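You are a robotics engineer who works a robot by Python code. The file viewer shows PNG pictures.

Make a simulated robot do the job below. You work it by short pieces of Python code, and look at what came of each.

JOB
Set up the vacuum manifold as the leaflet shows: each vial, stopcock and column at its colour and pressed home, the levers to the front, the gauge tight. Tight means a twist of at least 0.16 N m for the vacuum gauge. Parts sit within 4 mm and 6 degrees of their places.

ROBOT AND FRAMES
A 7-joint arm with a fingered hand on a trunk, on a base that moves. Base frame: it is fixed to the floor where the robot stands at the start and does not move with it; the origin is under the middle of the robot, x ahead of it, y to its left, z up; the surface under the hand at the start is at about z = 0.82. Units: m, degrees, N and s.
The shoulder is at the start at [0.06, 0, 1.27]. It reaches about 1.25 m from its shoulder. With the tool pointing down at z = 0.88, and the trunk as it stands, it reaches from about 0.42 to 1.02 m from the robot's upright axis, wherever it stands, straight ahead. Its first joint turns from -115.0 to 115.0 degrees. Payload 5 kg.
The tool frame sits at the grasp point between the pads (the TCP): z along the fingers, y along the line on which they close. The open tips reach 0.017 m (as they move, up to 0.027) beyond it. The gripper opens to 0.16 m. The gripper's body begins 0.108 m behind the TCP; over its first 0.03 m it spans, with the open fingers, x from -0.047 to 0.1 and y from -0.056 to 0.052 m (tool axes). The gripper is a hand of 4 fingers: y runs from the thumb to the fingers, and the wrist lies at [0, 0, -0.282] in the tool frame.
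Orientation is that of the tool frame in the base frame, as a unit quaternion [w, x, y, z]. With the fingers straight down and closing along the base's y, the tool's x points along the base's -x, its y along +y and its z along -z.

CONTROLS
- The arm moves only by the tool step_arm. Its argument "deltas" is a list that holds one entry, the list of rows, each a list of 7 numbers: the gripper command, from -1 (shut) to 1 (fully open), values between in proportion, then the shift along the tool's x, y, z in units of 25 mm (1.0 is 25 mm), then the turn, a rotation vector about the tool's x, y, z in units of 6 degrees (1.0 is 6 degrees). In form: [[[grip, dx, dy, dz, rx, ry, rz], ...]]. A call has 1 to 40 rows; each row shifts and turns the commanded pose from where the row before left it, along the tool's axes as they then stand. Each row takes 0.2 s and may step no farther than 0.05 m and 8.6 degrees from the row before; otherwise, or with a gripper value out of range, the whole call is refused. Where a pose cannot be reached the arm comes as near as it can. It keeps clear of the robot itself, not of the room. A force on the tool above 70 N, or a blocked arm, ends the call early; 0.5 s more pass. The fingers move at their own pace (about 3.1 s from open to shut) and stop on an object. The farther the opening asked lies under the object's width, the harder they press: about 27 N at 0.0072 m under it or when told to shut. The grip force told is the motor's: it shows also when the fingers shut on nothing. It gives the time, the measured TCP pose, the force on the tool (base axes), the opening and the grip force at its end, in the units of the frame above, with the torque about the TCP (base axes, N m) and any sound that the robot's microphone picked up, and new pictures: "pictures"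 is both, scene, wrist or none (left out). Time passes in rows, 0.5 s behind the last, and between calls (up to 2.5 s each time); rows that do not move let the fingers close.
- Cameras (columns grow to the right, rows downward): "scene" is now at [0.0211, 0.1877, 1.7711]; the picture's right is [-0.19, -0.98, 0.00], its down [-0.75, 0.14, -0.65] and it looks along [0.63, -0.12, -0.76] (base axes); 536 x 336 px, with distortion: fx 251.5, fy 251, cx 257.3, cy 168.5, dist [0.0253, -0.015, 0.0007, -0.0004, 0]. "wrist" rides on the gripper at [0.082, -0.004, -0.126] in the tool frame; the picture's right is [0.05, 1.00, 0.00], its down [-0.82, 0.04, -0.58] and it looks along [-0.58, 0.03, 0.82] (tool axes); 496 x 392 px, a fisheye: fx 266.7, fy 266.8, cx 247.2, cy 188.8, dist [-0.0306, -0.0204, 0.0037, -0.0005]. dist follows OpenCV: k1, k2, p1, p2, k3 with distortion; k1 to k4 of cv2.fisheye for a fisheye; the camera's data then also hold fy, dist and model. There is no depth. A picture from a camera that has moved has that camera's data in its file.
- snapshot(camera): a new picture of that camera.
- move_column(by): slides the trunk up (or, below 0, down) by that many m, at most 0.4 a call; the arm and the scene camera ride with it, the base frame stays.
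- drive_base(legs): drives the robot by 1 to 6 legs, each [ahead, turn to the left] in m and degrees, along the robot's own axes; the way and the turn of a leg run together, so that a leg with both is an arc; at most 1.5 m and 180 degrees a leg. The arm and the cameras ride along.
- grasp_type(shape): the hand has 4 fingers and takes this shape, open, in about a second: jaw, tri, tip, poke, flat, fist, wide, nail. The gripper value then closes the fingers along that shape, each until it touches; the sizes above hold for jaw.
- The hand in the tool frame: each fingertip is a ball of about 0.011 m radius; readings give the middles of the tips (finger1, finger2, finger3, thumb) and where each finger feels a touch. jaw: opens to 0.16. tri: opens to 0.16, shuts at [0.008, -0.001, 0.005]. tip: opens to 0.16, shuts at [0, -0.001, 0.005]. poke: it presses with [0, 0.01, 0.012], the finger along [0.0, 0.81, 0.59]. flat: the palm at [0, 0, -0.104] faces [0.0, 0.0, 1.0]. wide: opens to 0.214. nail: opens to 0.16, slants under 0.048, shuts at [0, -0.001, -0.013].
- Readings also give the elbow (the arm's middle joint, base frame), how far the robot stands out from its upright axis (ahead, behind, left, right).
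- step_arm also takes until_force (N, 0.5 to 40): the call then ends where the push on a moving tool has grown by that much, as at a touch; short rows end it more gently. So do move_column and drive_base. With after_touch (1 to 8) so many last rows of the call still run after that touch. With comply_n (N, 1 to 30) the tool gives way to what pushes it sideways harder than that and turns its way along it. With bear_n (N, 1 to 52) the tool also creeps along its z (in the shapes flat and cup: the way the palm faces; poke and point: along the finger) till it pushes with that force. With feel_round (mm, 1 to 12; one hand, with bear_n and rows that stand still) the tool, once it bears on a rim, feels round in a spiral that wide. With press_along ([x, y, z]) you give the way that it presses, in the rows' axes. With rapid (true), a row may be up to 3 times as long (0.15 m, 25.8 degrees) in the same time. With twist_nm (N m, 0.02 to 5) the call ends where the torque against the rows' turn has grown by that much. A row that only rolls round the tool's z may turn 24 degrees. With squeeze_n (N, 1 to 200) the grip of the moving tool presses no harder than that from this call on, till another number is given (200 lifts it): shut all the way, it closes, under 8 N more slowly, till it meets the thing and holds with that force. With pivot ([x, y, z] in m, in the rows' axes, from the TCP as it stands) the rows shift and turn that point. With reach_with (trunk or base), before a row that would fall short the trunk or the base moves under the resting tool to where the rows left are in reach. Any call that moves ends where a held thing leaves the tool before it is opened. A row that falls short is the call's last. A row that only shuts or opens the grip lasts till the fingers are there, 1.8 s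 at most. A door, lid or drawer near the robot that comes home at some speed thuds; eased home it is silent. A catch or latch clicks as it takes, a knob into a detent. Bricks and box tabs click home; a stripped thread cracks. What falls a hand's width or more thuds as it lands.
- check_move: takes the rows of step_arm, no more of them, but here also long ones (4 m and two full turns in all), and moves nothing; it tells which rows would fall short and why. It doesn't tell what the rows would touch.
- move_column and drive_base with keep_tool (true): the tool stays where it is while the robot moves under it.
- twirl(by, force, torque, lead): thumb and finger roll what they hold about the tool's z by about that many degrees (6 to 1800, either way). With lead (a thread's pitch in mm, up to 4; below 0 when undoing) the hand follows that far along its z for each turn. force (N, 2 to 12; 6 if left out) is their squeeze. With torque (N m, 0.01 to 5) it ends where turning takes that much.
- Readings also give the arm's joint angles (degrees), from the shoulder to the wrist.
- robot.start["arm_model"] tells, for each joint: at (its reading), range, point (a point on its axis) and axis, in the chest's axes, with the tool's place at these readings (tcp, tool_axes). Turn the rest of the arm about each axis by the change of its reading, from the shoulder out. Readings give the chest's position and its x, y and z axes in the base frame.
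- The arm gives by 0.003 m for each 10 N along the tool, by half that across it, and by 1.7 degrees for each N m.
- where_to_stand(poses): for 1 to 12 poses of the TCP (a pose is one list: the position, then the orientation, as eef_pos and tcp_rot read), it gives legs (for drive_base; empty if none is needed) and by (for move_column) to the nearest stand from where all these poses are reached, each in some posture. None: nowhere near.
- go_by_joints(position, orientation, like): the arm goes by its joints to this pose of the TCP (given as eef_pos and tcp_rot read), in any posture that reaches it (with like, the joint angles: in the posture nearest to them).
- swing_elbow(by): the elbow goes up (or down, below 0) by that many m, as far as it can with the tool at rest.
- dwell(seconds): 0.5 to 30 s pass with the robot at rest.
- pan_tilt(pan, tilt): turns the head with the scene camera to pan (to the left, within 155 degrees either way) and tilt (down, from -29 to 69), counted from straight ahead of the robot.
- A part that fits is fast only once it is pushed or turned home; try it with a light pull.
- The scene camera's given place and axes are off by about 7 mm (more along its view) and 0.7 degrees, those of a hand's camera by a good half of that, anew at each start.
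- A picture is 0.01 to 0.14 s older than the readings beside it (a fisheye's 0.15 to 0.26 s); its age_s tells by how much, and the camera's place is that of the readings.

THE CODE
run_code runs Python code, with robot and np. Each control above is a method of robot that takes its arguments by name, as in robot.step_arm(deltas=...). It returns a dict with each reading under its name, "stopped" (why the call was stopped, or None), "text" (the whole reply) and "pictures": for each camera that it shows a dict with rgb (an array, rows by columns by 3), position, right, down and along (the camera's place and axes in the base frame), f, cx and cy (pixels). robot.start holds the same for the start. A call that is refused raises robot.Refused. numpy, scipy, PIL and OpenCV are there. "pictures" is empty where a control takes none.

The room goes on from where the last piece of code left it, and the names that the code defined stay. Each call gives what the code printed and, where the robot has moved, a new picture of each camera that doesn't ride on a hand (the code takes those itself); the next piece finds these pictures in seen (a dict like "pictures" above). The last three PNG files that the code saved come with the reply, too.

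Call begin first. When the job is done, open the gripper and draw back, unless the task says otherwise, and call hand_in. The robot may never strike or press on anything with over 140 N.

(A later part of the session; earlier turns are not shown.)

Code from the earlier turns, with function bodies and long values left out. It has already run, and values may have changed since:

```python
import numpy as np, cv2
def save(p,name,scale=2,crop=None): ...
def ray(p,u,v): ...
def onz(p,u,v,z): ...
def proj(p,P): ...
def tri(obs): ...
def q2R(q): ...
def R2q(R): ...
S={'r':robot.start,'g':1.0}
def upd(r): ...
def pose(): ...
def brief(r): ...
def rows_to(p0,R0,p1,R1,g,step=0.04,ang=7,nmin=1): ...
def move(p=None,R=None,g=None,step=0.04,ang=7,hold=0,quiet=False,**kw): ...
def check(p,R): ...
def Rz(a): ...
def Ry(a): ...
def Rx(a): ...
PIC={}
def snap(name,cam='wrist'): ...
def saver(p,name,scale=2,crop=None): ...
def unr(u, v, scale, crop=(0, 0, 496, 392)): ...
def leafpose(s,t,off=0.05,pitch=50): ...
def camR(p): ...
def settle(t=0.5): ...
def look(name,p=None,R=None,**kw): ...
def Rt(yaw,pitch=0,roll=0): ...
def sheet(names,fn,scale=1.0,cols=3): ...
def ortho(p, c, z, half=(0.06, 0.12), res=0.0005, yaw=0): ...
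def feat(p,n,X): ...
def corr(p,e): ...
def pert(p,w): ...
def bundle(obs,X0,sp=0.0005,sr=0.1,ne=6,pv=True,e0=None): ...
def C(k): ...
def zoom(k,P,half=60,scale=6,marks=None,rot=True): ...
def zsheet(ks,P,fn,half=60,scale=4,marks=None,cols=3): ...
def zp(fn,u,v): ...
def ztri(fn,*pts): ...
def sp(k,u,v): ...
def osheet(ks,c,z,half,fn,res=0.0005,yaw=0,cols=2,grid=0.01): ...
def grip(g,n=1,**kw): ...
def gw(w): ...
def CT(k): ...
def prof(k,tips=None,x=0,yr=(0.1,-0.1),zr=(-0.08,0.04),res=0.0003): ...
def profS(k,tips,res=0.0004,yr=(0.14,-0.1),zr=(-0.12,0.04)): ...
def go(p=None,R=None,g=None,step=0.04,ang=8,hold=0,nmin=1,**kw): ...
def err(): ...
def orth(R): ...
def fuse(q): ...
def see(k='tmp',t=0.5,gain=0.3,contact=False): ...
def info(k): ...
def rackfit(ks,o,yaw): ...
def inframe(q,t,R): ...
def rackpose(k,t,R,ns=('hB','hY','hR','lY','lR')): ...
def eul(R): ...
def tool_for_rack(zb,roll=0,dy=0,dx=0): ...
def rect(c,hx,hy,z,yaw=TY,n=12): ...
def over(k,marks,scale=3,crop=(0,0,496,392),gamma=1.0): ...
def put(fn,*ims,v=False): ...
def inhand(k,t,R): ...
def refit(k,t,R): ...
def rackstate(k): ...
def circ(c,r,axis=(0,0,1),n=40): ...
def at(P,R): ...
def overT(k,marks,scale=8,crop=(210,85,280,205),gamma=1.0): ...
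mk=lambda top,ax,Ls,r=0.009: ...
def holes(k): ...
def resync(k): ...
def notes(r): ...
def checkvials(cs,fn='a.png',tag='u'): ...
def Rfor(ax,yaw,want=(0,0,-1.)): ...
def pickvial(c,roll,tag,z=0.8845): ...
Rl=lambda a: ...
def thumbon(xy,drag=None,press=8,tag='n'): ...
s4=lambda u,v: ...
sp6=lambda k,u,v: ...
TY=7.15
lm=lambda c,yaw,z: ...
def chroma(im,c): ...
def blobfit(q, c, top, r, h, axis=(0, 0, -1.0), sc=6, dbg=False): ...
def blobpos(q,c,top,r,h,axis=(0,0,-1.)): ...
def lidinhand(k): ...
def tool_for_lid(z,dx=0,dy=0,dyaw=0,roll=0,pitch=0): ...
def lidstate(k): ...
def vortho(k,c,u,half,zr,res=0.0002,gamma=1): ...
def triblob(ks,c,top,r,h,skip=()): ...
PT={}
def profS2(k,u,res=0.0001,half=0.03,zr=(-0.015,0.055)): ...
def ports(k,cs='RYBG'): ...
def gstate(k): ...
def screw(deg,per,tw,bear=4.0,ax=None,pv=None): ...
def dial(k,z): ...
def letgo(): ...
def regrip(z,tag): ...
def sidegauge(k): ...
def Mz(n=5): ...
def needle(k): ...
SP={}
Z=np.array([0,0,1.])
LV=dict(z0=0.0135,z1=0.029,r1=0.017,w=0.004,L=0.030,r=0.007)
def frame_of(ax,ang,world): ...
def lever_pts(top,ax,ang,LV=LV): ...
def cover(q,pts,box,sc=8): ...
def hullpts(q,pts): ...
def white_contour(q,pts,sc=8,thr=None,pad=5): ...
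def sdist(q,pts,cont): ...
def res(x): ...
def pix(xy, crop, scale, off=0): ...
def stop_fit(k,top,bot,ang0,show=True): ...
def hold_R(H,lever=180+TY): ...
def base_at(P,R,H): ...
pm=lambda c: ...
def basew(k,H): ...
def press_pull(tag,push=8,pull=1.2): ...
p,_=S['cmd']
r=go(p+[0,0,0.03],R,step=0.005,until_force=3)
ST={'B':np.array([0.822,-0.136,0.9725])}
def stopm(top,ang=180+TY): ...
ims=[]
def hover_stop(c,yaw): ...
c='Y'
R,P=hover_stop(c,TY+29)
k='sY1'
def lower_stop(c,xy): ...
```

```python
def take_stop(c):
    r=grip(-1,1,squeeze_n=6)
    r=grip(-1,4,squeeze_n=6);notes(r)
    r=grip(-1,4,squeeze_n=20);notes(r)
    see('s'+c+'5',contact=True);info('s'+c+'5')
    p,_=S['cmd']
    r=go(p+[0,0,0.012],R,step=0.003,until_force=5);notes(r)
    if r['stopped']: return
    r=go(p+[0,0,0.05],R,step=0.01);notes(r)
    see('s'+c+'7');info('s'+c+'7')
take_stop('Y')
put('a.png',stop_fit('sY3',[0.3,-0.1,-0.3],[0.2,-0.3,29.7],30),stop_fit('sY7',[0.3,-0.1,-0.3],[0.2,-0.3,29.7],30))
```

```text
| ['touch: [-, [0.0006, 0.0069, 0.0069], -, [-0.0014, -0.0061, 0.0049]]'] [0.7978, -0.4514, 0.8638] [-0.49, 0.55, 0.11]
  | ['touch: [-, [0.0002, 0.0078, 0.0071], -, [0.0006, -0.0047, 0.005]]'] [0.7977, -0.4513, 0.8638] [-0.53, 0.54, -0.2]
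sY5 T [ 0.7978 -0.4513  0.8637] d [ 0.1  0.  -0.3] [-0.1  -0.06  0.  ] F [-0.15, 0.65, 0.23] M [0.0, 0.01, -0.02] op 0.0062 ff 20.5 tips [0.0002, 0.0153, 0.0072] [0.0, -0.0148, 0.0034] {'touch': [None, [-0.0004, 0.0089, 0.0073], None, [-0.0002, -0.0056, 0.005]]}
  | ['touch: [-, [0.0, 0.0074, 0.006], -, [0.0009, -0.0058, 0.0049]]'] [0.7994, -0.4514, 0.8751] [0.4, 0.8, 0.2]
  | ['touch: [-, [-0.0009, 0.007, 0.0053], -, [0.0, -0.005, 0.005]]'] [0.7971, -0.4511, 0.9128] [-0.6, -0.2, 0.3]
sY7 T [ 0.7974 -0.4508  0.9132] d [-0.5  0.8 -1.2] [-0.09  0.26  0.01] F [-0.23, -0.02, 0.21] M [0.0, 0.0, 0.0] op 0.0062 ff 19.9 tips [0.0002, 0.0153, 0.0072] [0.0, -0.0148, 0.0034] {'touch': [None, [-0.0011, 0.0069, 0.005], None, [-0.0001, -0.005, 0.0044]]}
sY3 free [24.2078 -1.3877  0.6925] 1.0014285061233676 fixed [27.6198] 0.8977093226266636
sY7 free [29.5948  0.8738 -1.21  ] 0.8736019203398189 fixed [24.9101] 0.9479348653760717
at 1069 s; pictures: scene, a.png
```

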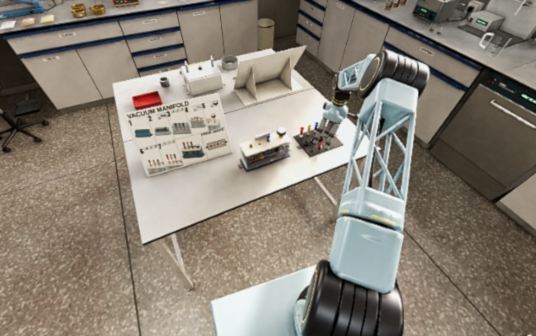

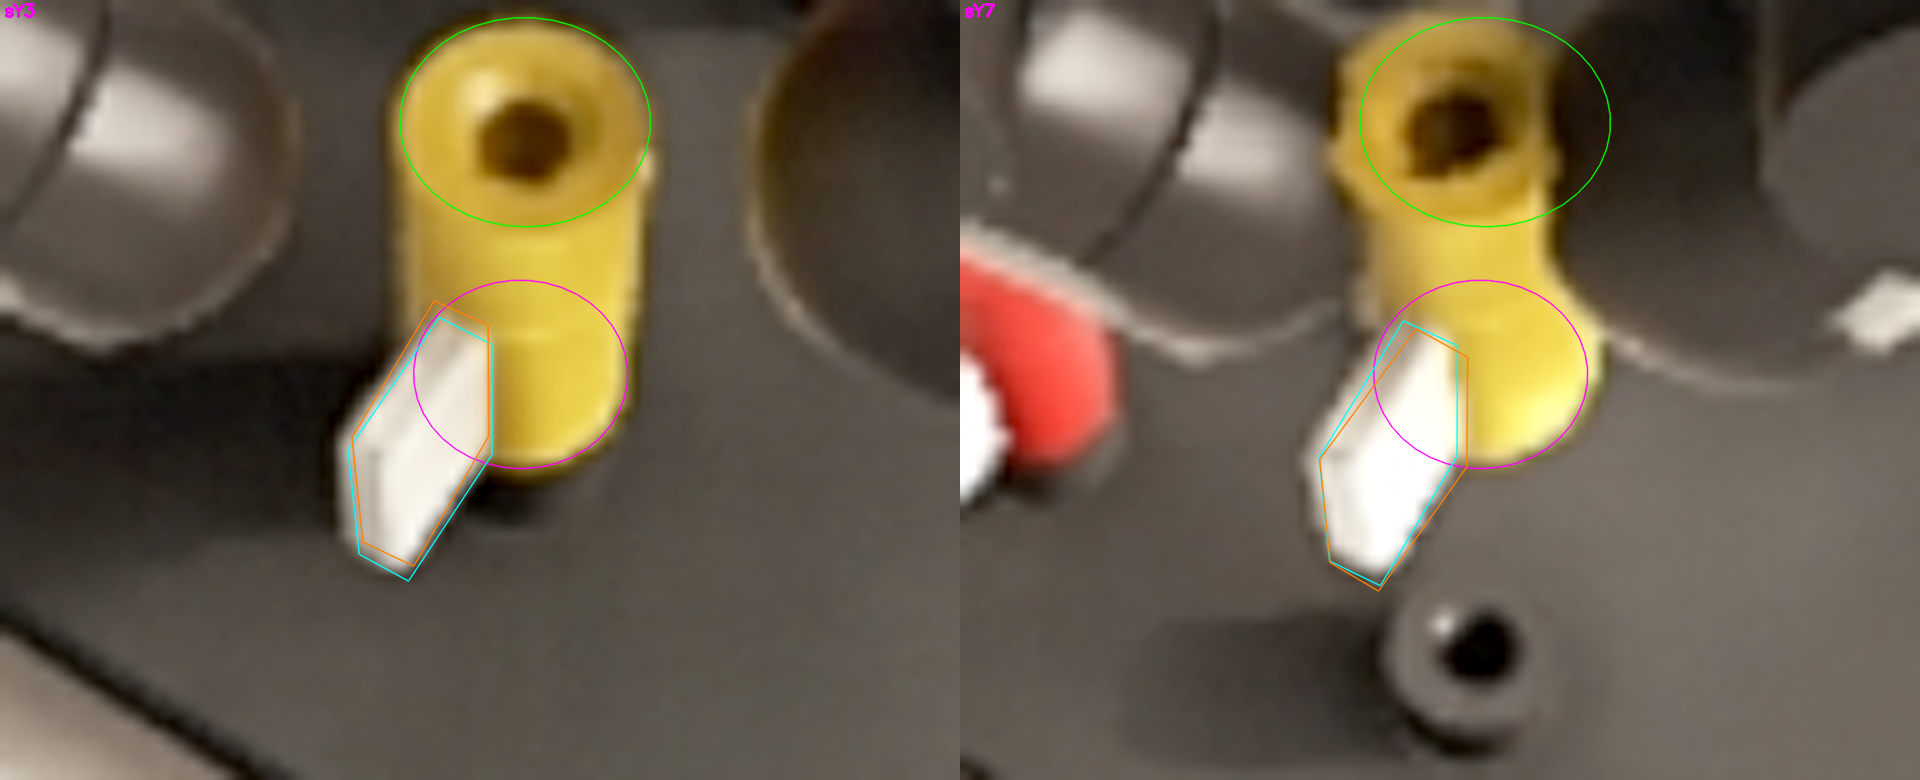

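```python
cr=(200,115,296,193)
uv=pix((1476,642),cr,10,960);Hh=onz(C('sY7'),*uv,0.834);print('holder',Hh)
t,Rm=PIC['sY5']['T'];print('in tool at grip',Rm.T@(Hh-t))
def stop_show(k,top,bot,ang,gamma=1.0):
    q=CT(k);top=np.array(top)/1e3;bot=np.array(bot)/1e3;ax=(bot-top)/np.linalg.norm(bot-top)
    L=dict(LV,w=0.004,z0=0.0135,z1=0.0285);P=lever_pts(top,ax,ang,L)
    return overT(k,[circ(top,0.007,ax),circ(top+ax*0.03,0.007,ax),hullpts(q,P),P[[0,2,3,1,0]]],10,(200,115,296,193),gamma=gamma)
stop_fit('sY7',[0,0.9,-0.3],[-0.4,-1.1,29.7],28)
put('a.png',stop_show('sY7',[0,0.9,-0.3],[-0.4,-1.1,29.7],28,1.3),stop_show('sB7',[-1.3,0.2,-0.5],[-1.5,-0.8,29.5],28.5,1.3))
```

```text
holder [ 0.7984 -0.4508  0.834 ]
in tool at grip [-0.0007  0.0002  0.0297]
sY7 free [20.0887 -0.3382  1.2966] 1.206653383846149 fixed [26.1823] 1.0047661485139816
at 1069 s; pictures: a.png
```

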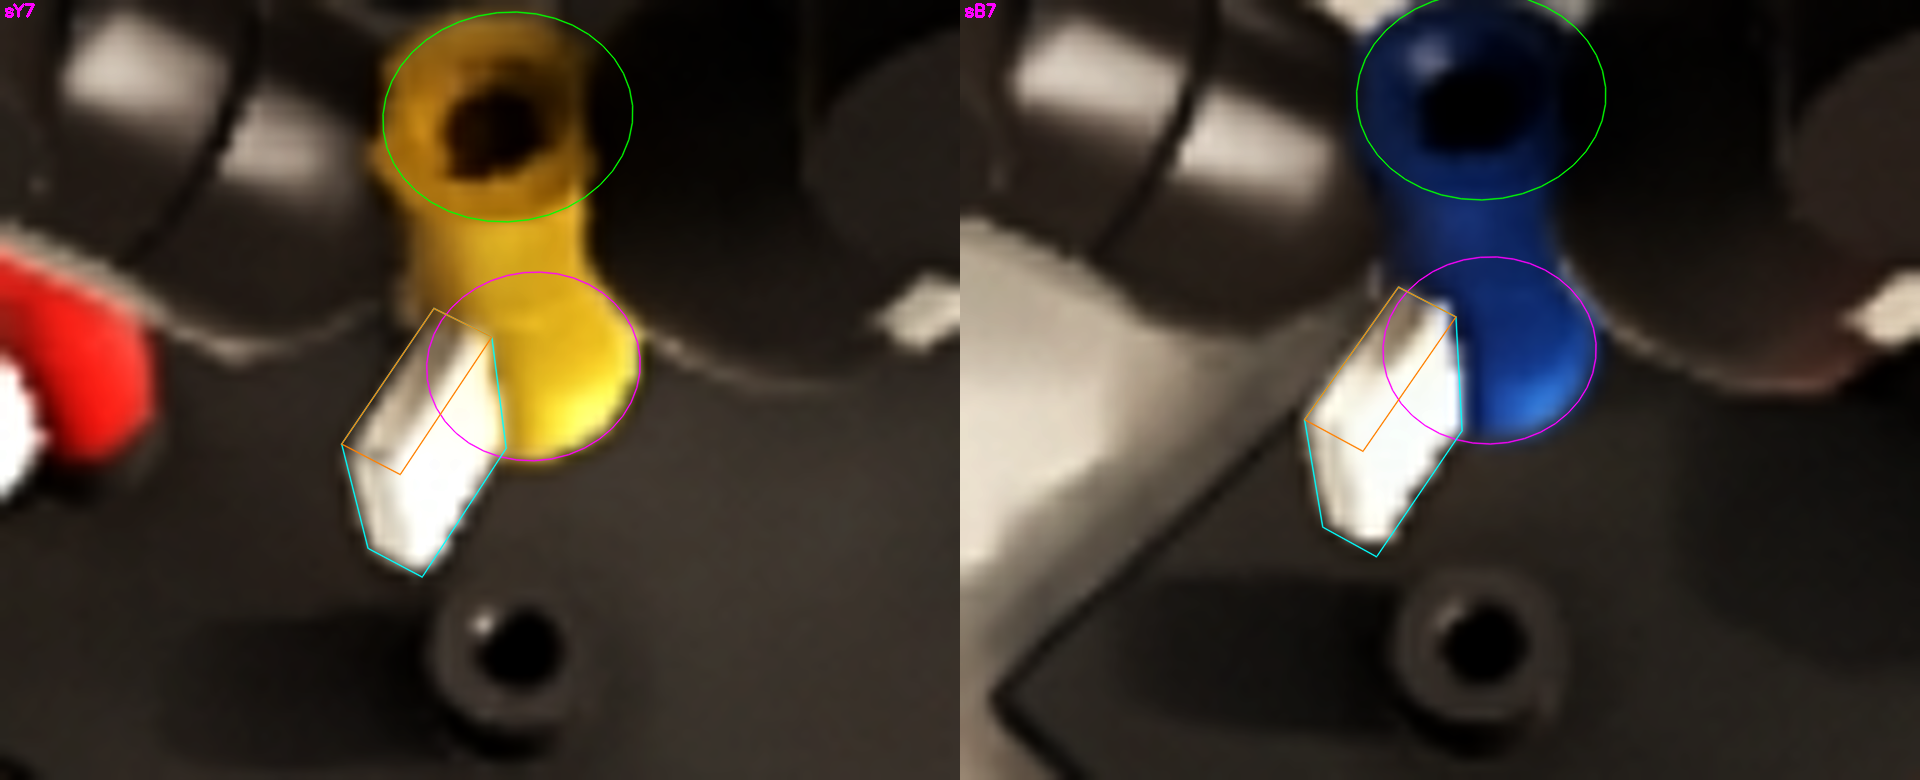

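```python
H=dict(top=np.array([0,0.9,-0.3])/1e3,bot=np.array([-0.4,-1.0,29.7])/1e3,ang=27.5)
def to_port(c,H):
    R=hold_R(H);print(eul(R))
    p,R0=S['cmd']
    go([p[0],p[1],1.05],R0,step=0.03)
    go(base_at([*PT[c][:2],1.02],R,H),R,step=0.03,hold=1)
    see('p'+c+'0');ports('p'+c+'0',c)
    go(base_at([*PT[c][:2],0.987],R,H),R,step=0.015,hold=1)
    k='p'+c+'1';see(k);see(k);ports(k,c);info(k)
    put('a.png',over(k,[],2),over(k,pm(c),8,(185,90,309,188)))
    return R
PT['Y']=np.array([0.8162,-0.0909,0.9457]);PT['R']=np.array([0.8108,-0.0463,0.9457])
R=to_port('Y',H)
```

```text
[-145.3259   -0.7624  176.3761]
pY0 {'Y': ([-0.5, 1.0], 0.93)}
pY1 {'Y': ([-0.1, 0.6], 0.94)}
pY1 T [ 0.816  -0.092   1.0171] d [-0.6 -0.4  0.5] [-0.13  0.03  0.09] F [0.05, 0.36, -0.51] M [0.0, 0.01, 0.04] op 0.0063 ff 19.9 tips [0.0002, 0.0153, 0.0072] [0.0, -0.0148, 0.0034] {'touch': [None, [0.0002, 0.0077, 0.006], None, [0.0002, -0.0065, 0.0048]]}
at 1076 s; pictures: scene, a.png
```

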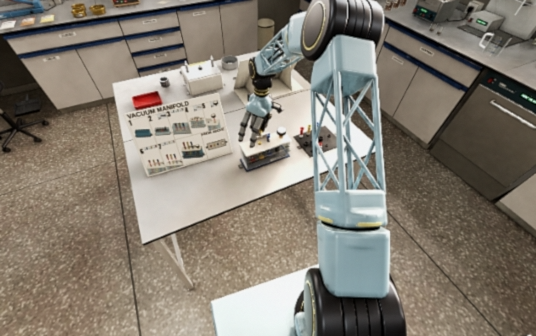

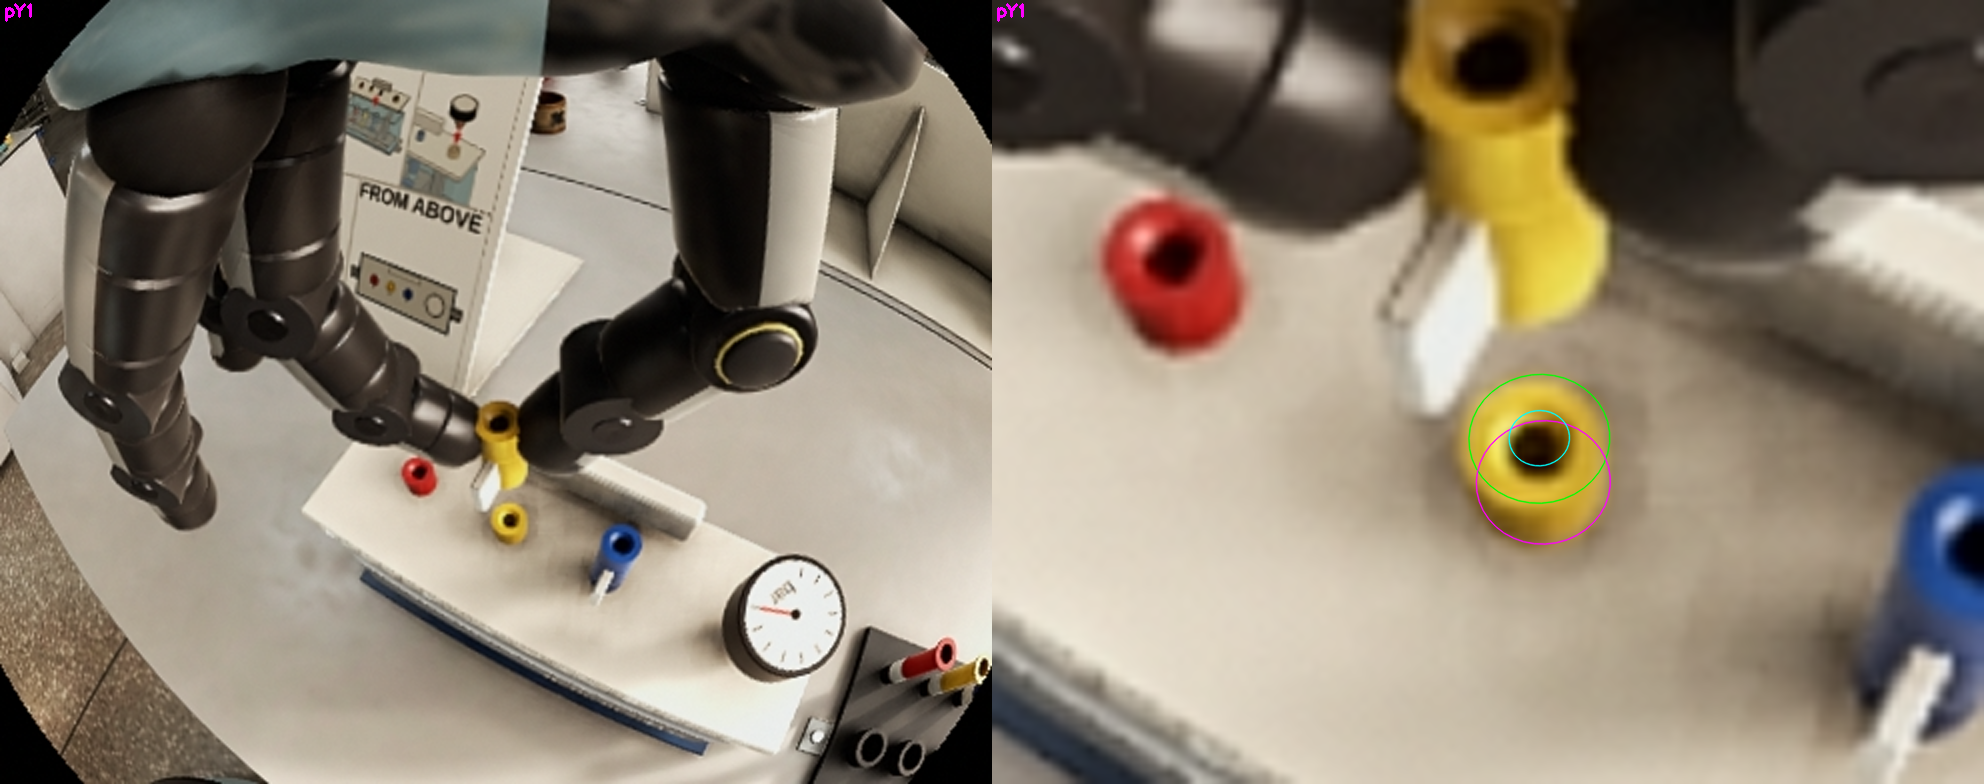

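```python
def feed(c,P,H,zend=-0.006):
    go(base_at(P+[0,0,0.012],R,H),R,step=0.008,hold=1)
    see('p'+c+'2');see('p'+c+'2');info('p'+c+'2')
    print('base',(basew('p'+c+'2',H)-P)*1000)
    r=go(base_at(P+[0,0,zend],R,H),R,step=0.0007,until_force=3);notes(r)
    see('p'+c+'3',contact=True);info('p'+c+'3');print('base',(basew('p'+c+'3',H)-P)*1000)
    put('a.png',over('p'+c+'2',pm(c),8,(185,100,309,198)),over('p'+c+'3',pm(c),8,(185,100,309,198)))
PT['Y']=np.array([0.8162,-0.0903,0.9457])
feed('Y',PT['Y'],H)
```

```text
pY2 T [ 0.8164 -0.0908  0.9872] d [-0.3  0.2 -0.1] [-0.19  0.05  0.13] F [-0.09, -0.44, -0.36] M [0.0, -0.03, 0.01] op 0.0063 ff 20.2 tips [0.0002, 0.0153, 0.0072] [0.0, -0.0148, 0.0034] {'touch': [None, [-0.0007, 0.0077, 0.0057], None, [0.0, -0.0062, 0.0056]]}
base [-0.3844  0.0753 11.8014]
STOPPED: stopped in row 25: the force on the tool changed by as much as was asked; the commanded pose now lies on the row's line, as far along as the tool got
  | ['touch: [-, [-0.0007, 0.0074, 0.0062], -, [-0.0009, -0.0065, 0.0053]]', 'heard: snap', "stopped in row 25: the force on the tool changed by as much as was asked; the commanded pose now lies on the row's line, as far along as the tool got"] [0.8182, -0.0909, 0.9721] [-0.7, 1.2, 1.6]
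pY3 T [ 0.8175 -0.091   0.972 ] d [-0.7 -0.1 -0.1] [-0.08 -0.1  -0.  ] F [-0.81, 0.65, 0.98] M [0.03, 0.04, 0.04] op 0.0065 ff 20.4 tips [0.0002, 0.0144, 0.0056] [0.0, -0.0148, 0.0034] {'touch': [None, [-0.0001, 0.0074, 0.0065], None, [-0.0003, -0.0065, 0.0047]]}
base [ 0.8319 -0.0839 -3.405 ]
at 1084 s; pictures: scene, a.png
```

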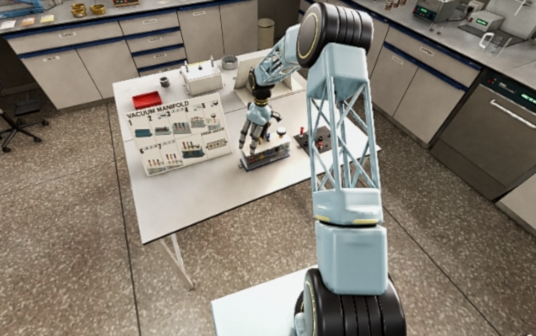

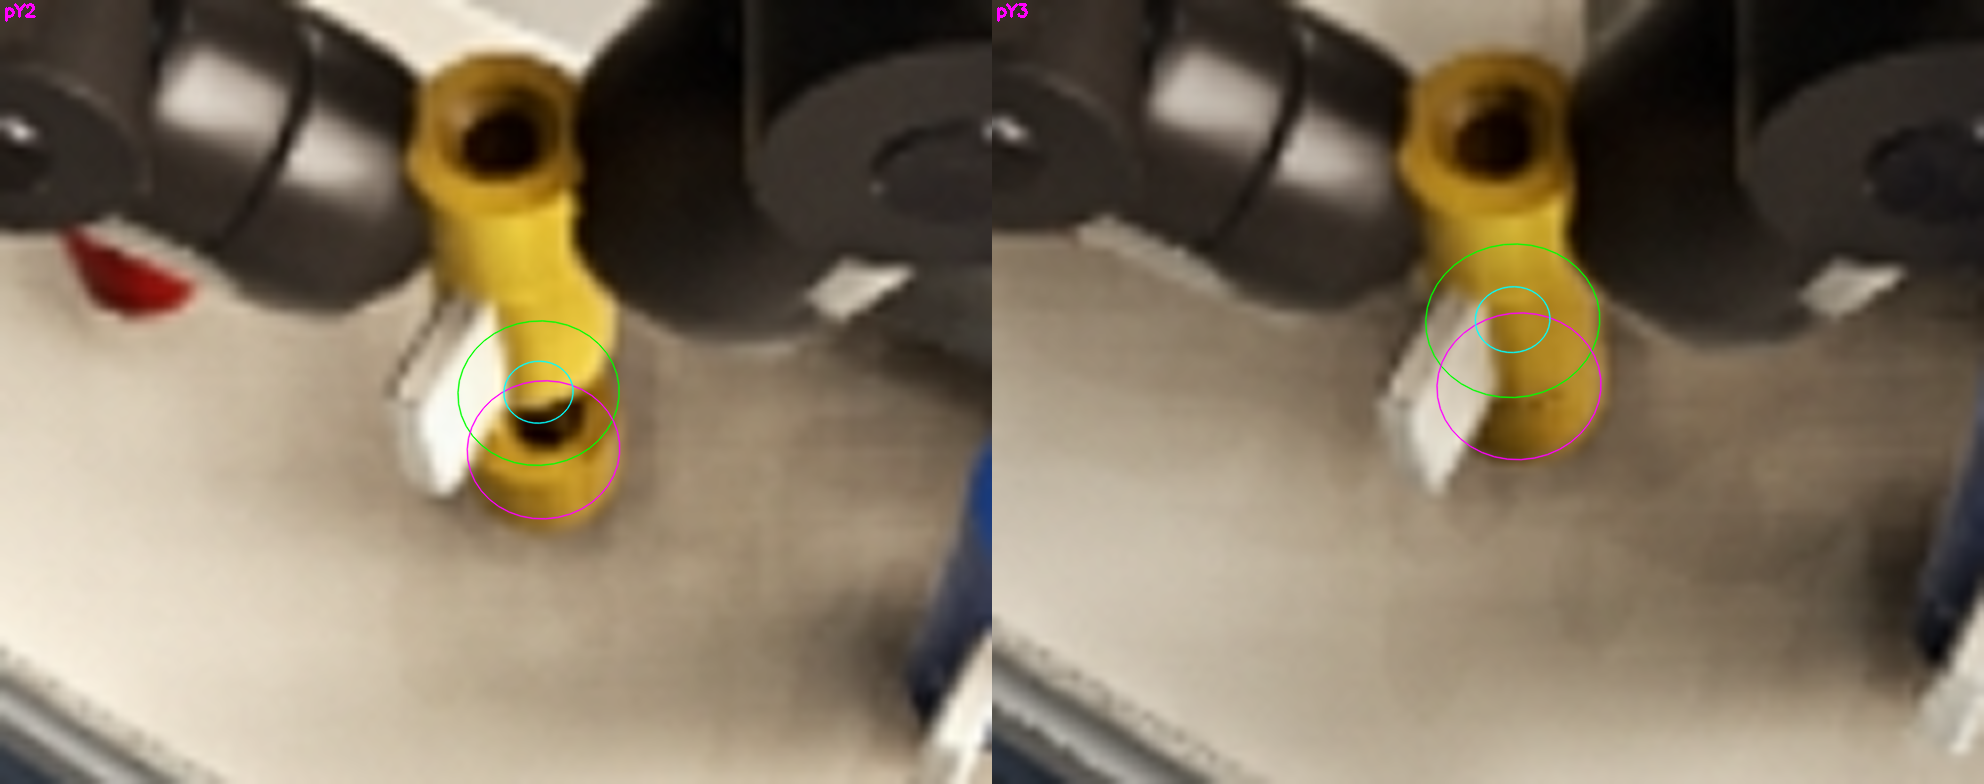

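```python
resync('pY3')
press_pull('pY5')
def release(tag,up=0.03):
    r=grip(gw(0.026),4);notes(r)
    p,R0=S['cmd']
    r=go(p+[0,0,up],R0,step=0.005,until_force=3);notes(r)
    see(tag);info(tag)
    return r
r=release('pY6')
assert not r['stopped']
ST['Y']=np.array([0.8162,-0.0903,0.9725])
k='pY6';u,v=proj(C(k),ST['Y']-Z*0.015).astype(int);im=over(k,stopm(ST['Y']),8,(u-62,v-49,u+62,v+49),gamma=1.3)
p,_=S['cmd'];go([p[0],p[1],1.055],step=0.02)
c='R'
R,P=hover_stop(c,TY+28)
k='sR1'
put('a.png',im,over(k,stopm(P),8,(185,100,309,198)))
```

```text
| ['touch: [-, [-0.0007, 0.0073, 0.005], -, [-0.0005, -0.0053, 0.0051]]'] [0.8169, -0.0901, 0.9709] [-1.3, 0.1, 6.8]
pY5a T [ 0.8168 -0.0913  0.9709] d [-0.7 -0.3  2.9] [-0.04 -0.01  0.04] F [-1.14, 0.57, 6.75] M [0.02, 0.02, -0.01] op 0.0069 ff 20.4 tips [0.0002, 0.0144, 0.0056] [0.0, -0.0148, 0.0034] {'touch': [None, [0.0, 0.0073, 0.0063], None, [-0.0003, -0.0062, 0.005]]}
  | ['touch: [-, [0.0001, 0.0065, 0.0059], -, [0.0003, -0.0062, 0.0056]]'] [0.8168, -0.09, 0.9714] [-0.55, 0.32, 1.36]
  up 0.5 [0.8173, -0.0923, 0.9716] [-0.88, -0.1, 1.05]
  up 1.0 [0.8175, -0.0923, 0.9719] [-0.31, 0.0, -1.42]
pY5b T [ 0.8173 -0.0917  0.9715] d [-0.3 -0.7 -1.5] [-0.06  0.07  0.07] F [0.0, 0.09, -1.78] M [-0.02, 0.01, 0.03] op 0.0067 ff 20.1 tips [0.0002, 0.0144, 0.0056] [0.0, -0.0148, 0.0034] {'touch': [None, [-0.0001, 0.0075, 0.0057], None, [0.0, -0.0061, 0.0051]]}
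  | ['touch: [-, [0.0002, 0.0066, 0.0061], -, [-0.0002, -0.006, 0.0049]]'] [0.8171, -0.0914, 0.972] [-0.19, 0.88, -0.53]
  | [] [0.817, -0.0917, 0.972] [0.05, 0.34, 0.28]
  | [] [0.8164, -0.0916, 1.0028] [-0.1, -0.1, -0.3]
pY6 T [ 0.8171 -0.0914  1.0024] d [-0.8 -0.6  0.1] [-0.03  0.01  0.01] F [0.08, 0.36, -0.19] M [-0.05, 0.0, 0.0] op 0.0263 ff 0.1 tips [-0.0003, 0.0236, 0.0069] [-0.0009, -0.0258, 0.0052] {}
sR1 T [ 0.7919 -0.4074  0.8859] d [ 0.7 -0.5 -0.8] [ 0.13  0.11 -0.03] F [-0.11, 0.31, 0.11] M [-0.03, 0.02, -0.02] op 0.0266 ff 0.1 tips [-0.0003, 0.0236, 0.0069] [-0.0009, -0.0258, 0.0052] {}
[ 0.7912 -0.4074  0.8645] 0.9615881458966565 [ 0.7917 -0.4077  0.866 ]
at 1103 s; pictures: scene, a.png
```

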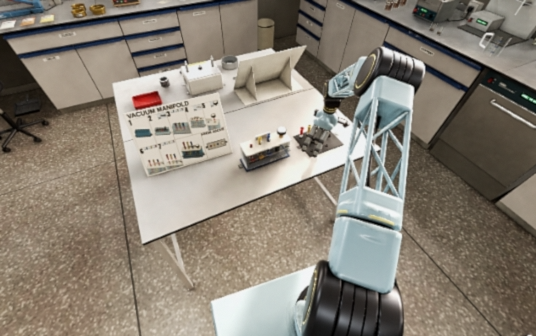

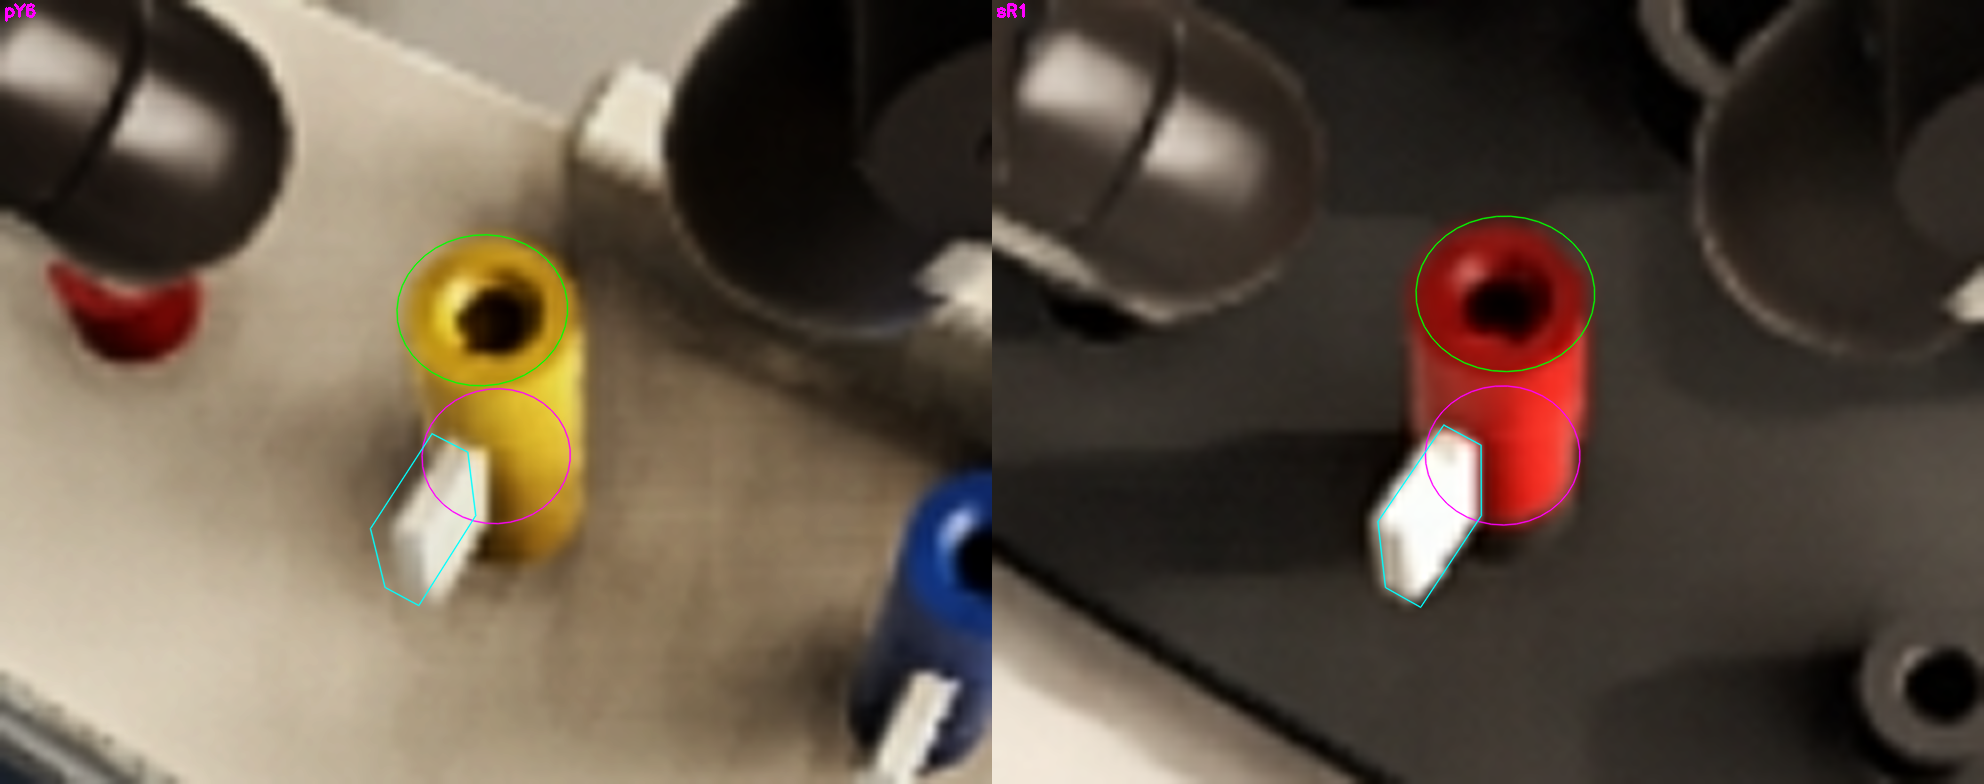

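```python
lower_stop('R',(0.7906,-0.4074))
```

```text
| [] [0.7923, -0.4079, 0.8627] [-0.2, 0.8, 0.2]
sR3 T [ 0.7919 -0.4078  0.8634] d [ 1.4 -0.7 -0.7] [ 0.03 -0.19  0.02] F [0.2, -0.1, -0.22] M [0.0, 0.01, 0.0] op 0.0266 ff 0.0 tips [-0.0003, 0.0236, 0.0069] [-0.0009, -0.0258, 0.0052] {}
[-0.0011 -0.0005 -0.0005] 0.9482031430552346
at 1105 s; pictures: scene, a.png
```

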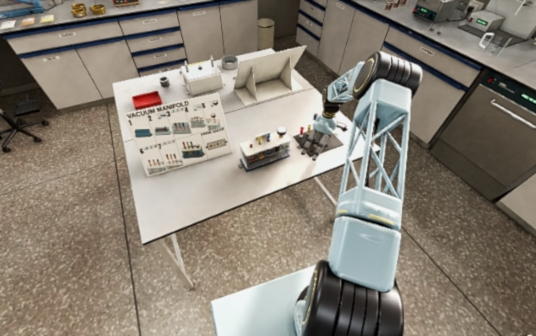

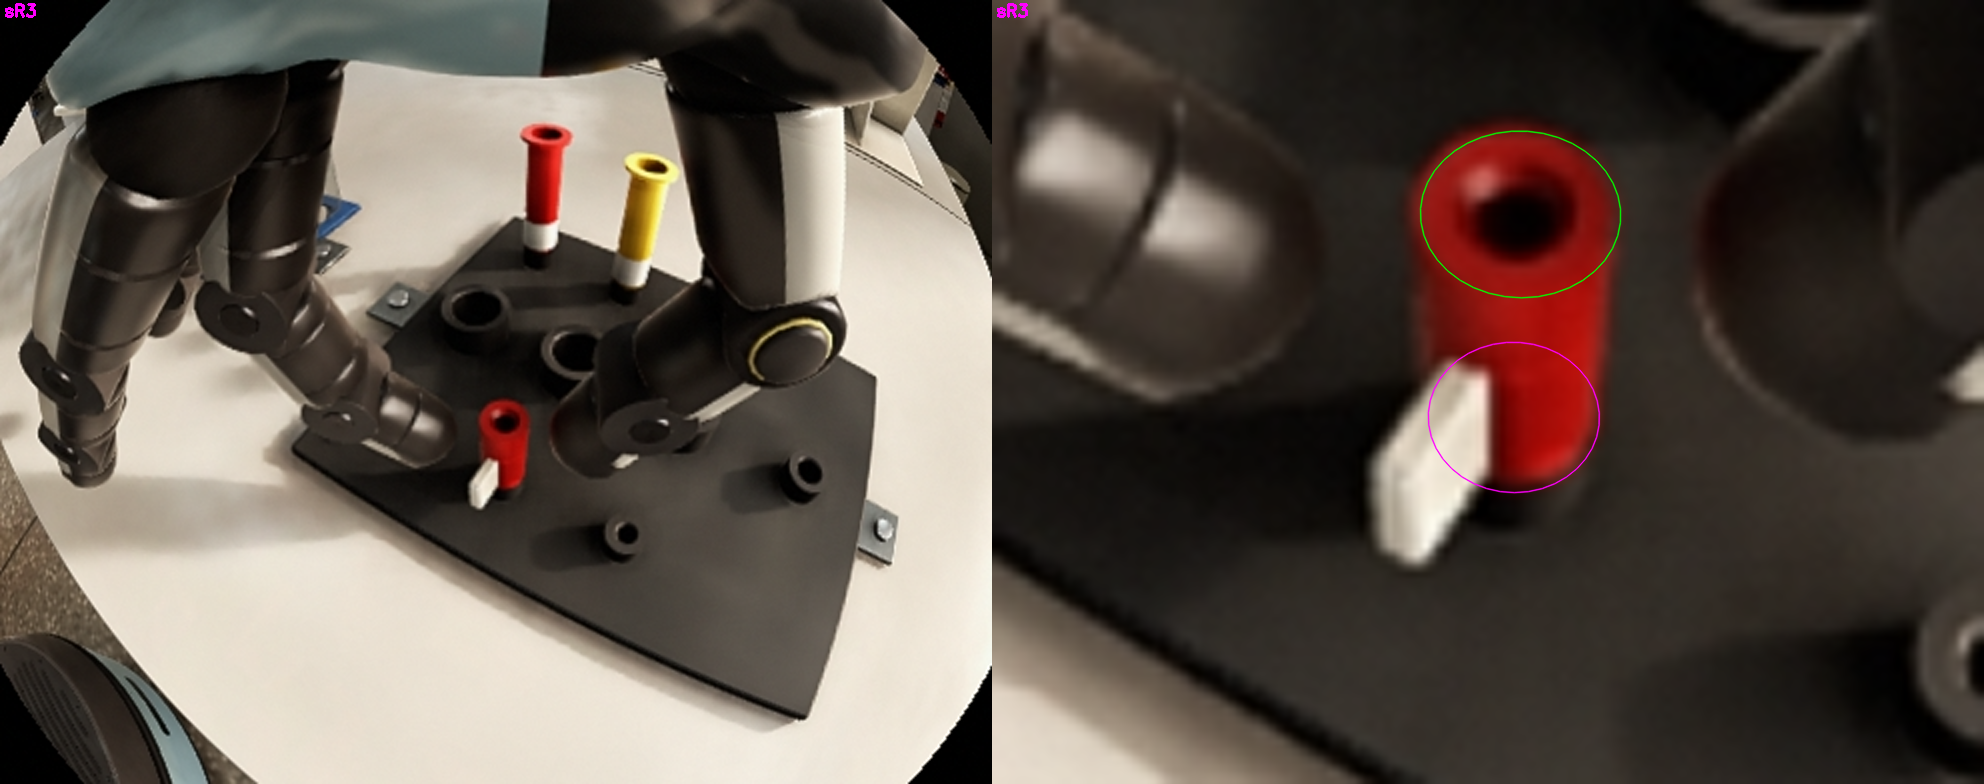

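```python
p,_=S['cmd'];go(p+R@np.array([-0.0005,0,0]),R,hold=1)
take_stop('R')
stop_fit('sR7',[-0.5,0.6,-0.6],[-0.8,-0.8,29.4],28)
put('a.png',stop_show('sR3',[-0.7,0,-0.6],[-0.7,-0.3,29.4],28,1.0),stop_show('sR7',[-0.5,0.6,-0.6],[-0.8,-0.8,29.4],28,1.0))
```

```text
| ['touch: [-, [0.0001, 0.0066, 0.0073], -, [-0.0011, -0.0081, 0.003]]'] [0.7917, -0.4072, 0.8625] [-0.76, 0.89, 0.14]
  | ['touch: [-, [0.0001, 0.0063, 0.0054], -, [-0.0004, -0.0069, 0.0023]]'] [0.7916, -0.407, 0.8624] [-0.82, 1.27, 0.01]
sR5 T [ 0.7921 -0.4073  0.8629] d [ 0.3  0.  -0.8] [ 0.06 -0.33  0.  ] F [-0.99, 1.12, -0.16] M [0.06, 0.02, -0.02] op 0.0095 ff 20.2 tips [-0.0005, 0.0126, 0.0064] [-0.0001, -0.0166, 0.0029] {'touch': [None, [0.0007, 0.0064, 0.0067], None, [0.0, -0.0071, 0.003]]}
  | ['touch: [-, [0.0005, 0.006, 0.006], -, [-0.0005, -0.0067, 0.0039]]'] [0.7918, -0.4078, 0.8753] [0.1, 0.6, -0.2]
  | ['touch: [-, [0.0, 0.0059, 0.0061], -, [-0.0003, -0.0078, 0.0037]]'] [0.7942, -0.4076, 0.9122] [-0.1, -0.8, 0.0]
sR7 T [ 0.7926 -0.4072  0.9134] d [ 1.2  0.2 -0.4] [ 0.05 -0.31  0.03] F [0.19, -0.3, 0.37] M [0.03, -0.02, -0.03] op 0.0095 ff 19.7 tips [-0.0005, 0.0126, 0.0064] [0.0008, -0.0152, 0.0031] {'touch': [None, [-0.0001, 0.0053, 0.0057], None, [0.0005, -0.0068, 0.0043]]}
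sR7 free [27.6036  0.4534 -2.1446] 0.9540418842091136 fixed [18.6426] 1.039906199712258
at 1113 s; pictures: scene, a.png
```

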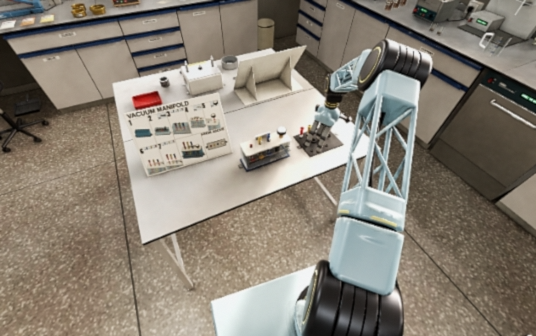

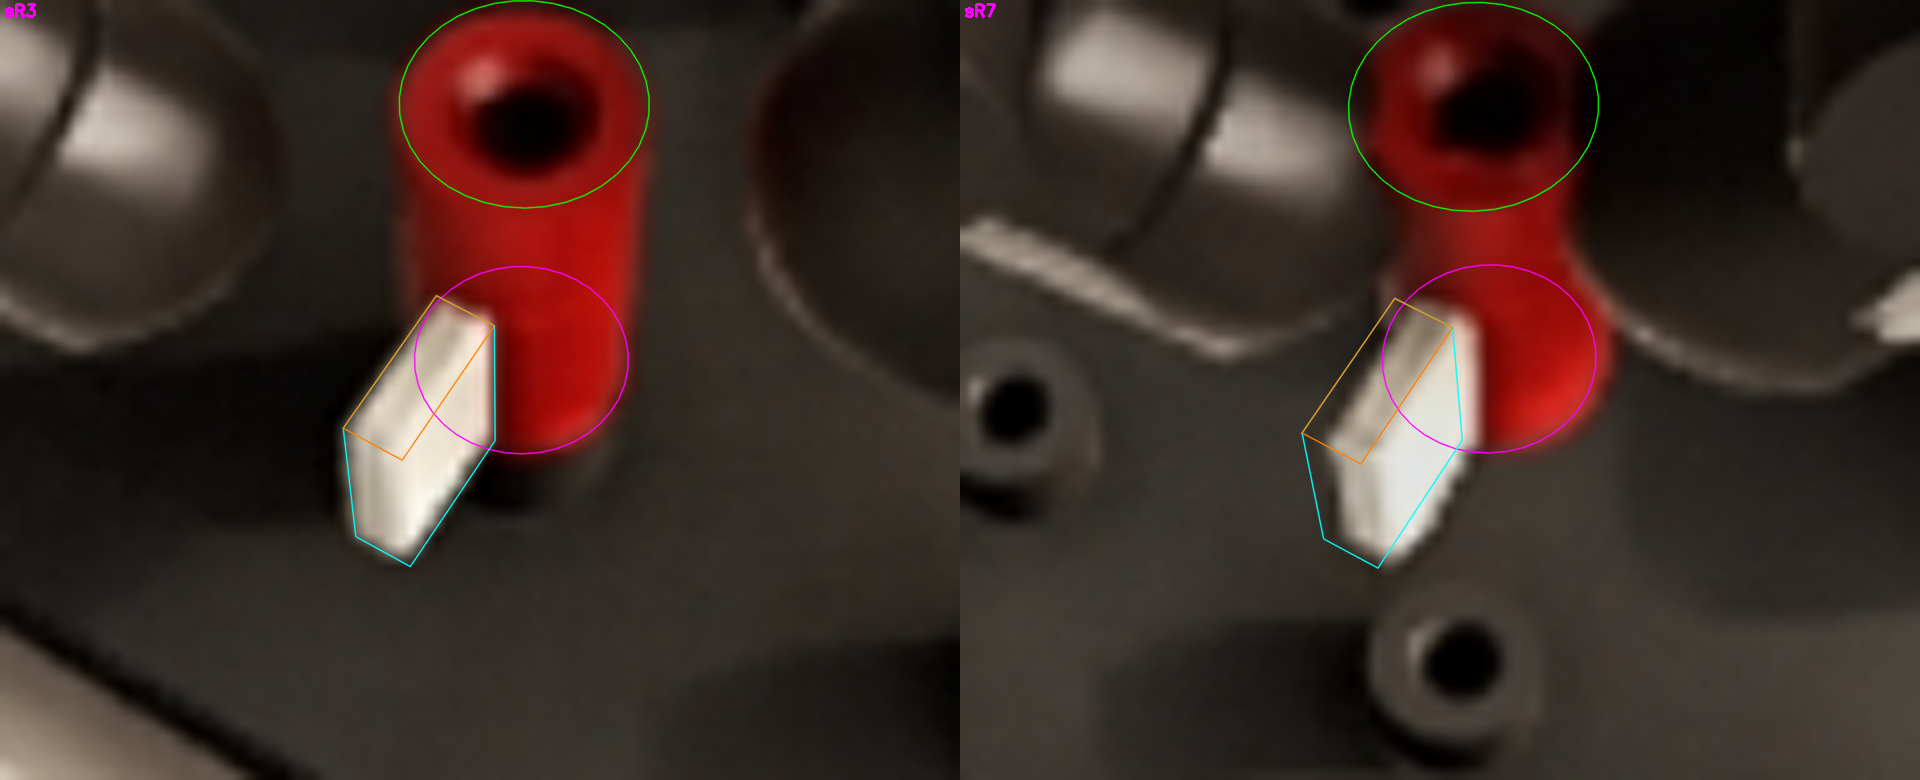

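```python
H=dict(top=np.array([-0.5,-0.2,-0.6])/1e3,bot=np.array([-0.9,-1.9,29.4])/1e3,ang=26.5)
put('b.png',stop_show('sR7',H['top']*1e3,H['bot']*1e3,H['ang'],0.8))
R=to_port('R',H)
```

```text
[-146.3284   -0.7627  176.7567]
pR0 {'R': ([-0.3, -0.5], 0.92)}
pR1 {'R': ([0.1, 0.2], 0.92)}
pR1 T [ 0.8103 -0.046   1.0166] d [0.1 0.4 0.2] [ 0.09  0.04 -0.11] F [0.29, 0.16, -0.31] M [0.0, 0.0, -0.02] op 0.0095 ff 19.6 tips [-0.0005, 0.0126, 0.0064] [0.0008, -0.0152, 0.0031] {'touch': [None, [-0.0001, 0.0058, 0.0063], None, [-0.0005, -0.0069, 0.0041]]}
at 1120 s; pictures: scene, b.png, a.png
```

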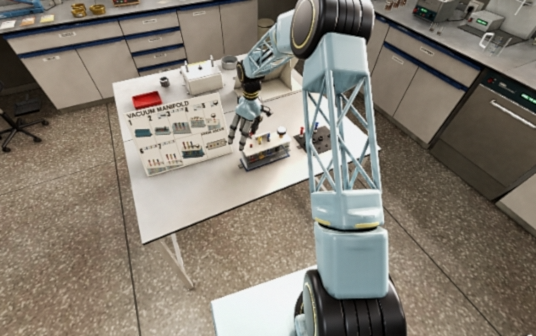

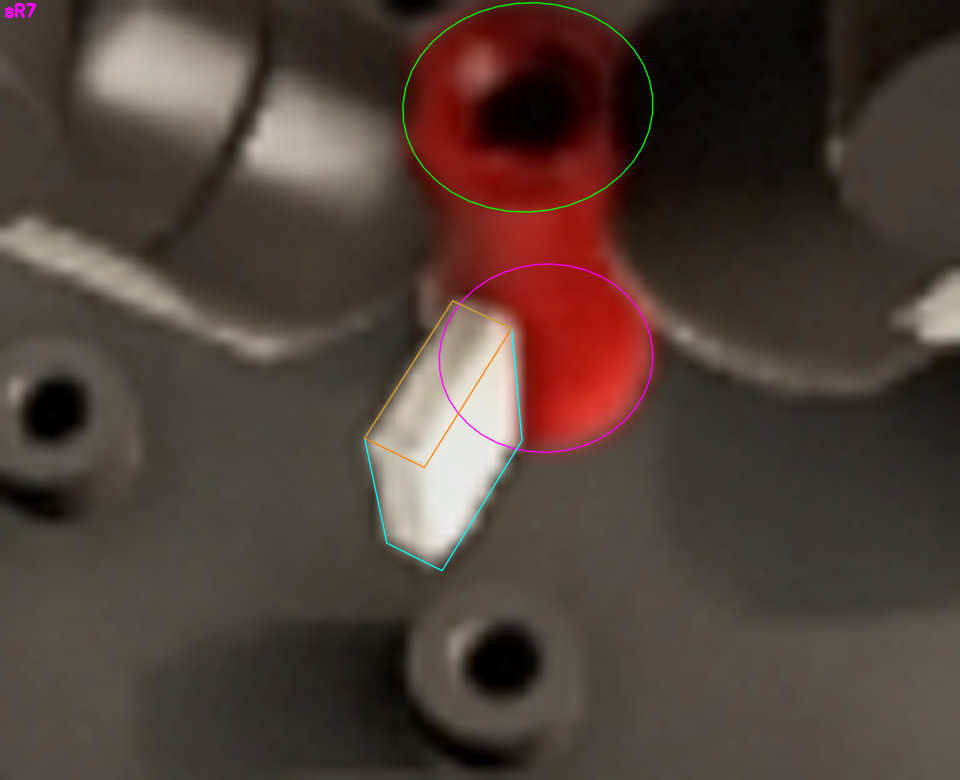

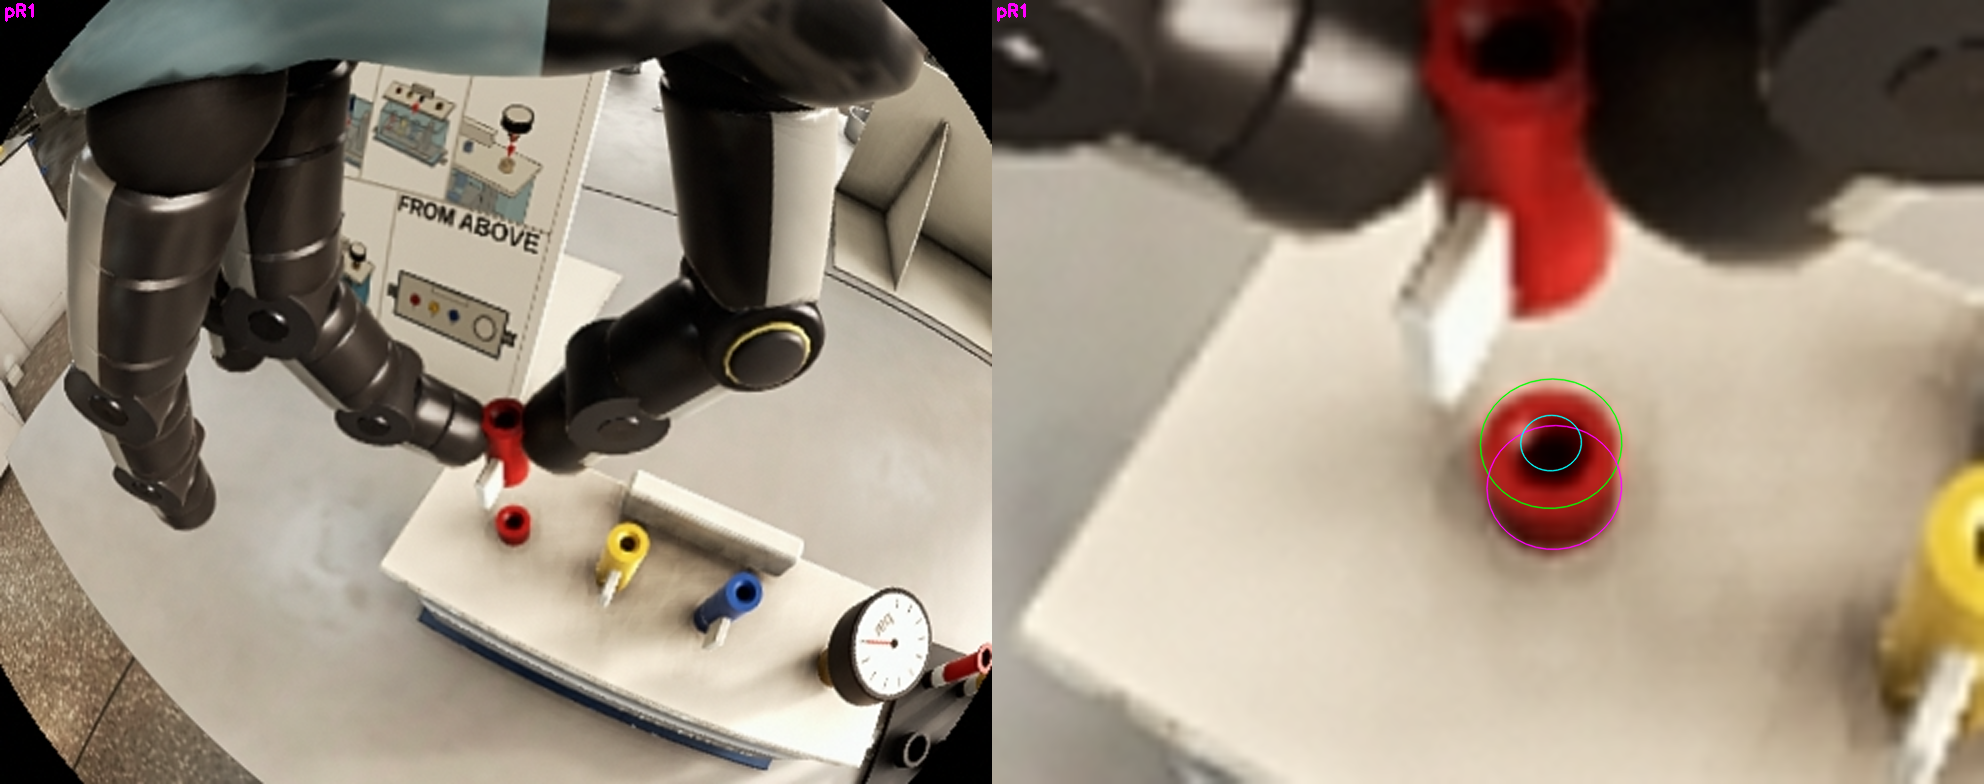

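```python
PT['R']=np.array([0.8110,-0.0461,0.9457])
feed('R',PT['R'],H)
```

```text
pR2 T [ 0.8102 -0.0461  0.9878] d [-0.3  0.   0.7] [ 0.04 -0.04 -0.13] F [-0.12, -0.12, -0.24] M [0.0, 0.0, 0.02] op 0.0095 ff 20.0 tips [-0.0005, 0.0126, 0.0064] [0.0008, -0.0152, 0.0031] {'touch': [None, [0.0006, 0.0061, 0.0055], None, [0.0002, -0.0074, 0.0049]]}
base [-0.2521  0.065  12.6602]
STOPPED: stopped in row 25: the force on the tool changed by as much as was asked; the commanded pose now lies on the row's line, as far along as the tool got
  | ['touch: [-, [-0.0005, 0.0059, 0.0059], -, [0.0001, -0.0067, 0.0044]]', 'heard: snap', "stopped in row 25: the force on the tool changed by as much as was asked; the commanded pose now lies on the row's line, as far along as the tool got"] [0.8107, -0.047, 0.9723] [0.5, -0.3, 1.0]
pR3 T [ 0.8108 -0.0466  0.9721] d [ 0.1  0.4 -0.2] [ 0.01 -0.03 -0.12] F [0.32, -0.64, 0.94] M [0.0, -0.01, -0.01] op 0.0096 ff 19.9 tips [-0.0005, 0.0126, 0.0064] [0.0008, -0.0152, 0.0031] {'touch': [None, [0.0004, 0.0061, 0.0065], None, [0.0001, -0.0064, 0.004]]}
base [ 0.3086 -0.3252 -3.0744]
at 1128 s; pictures: scene, a.png
```

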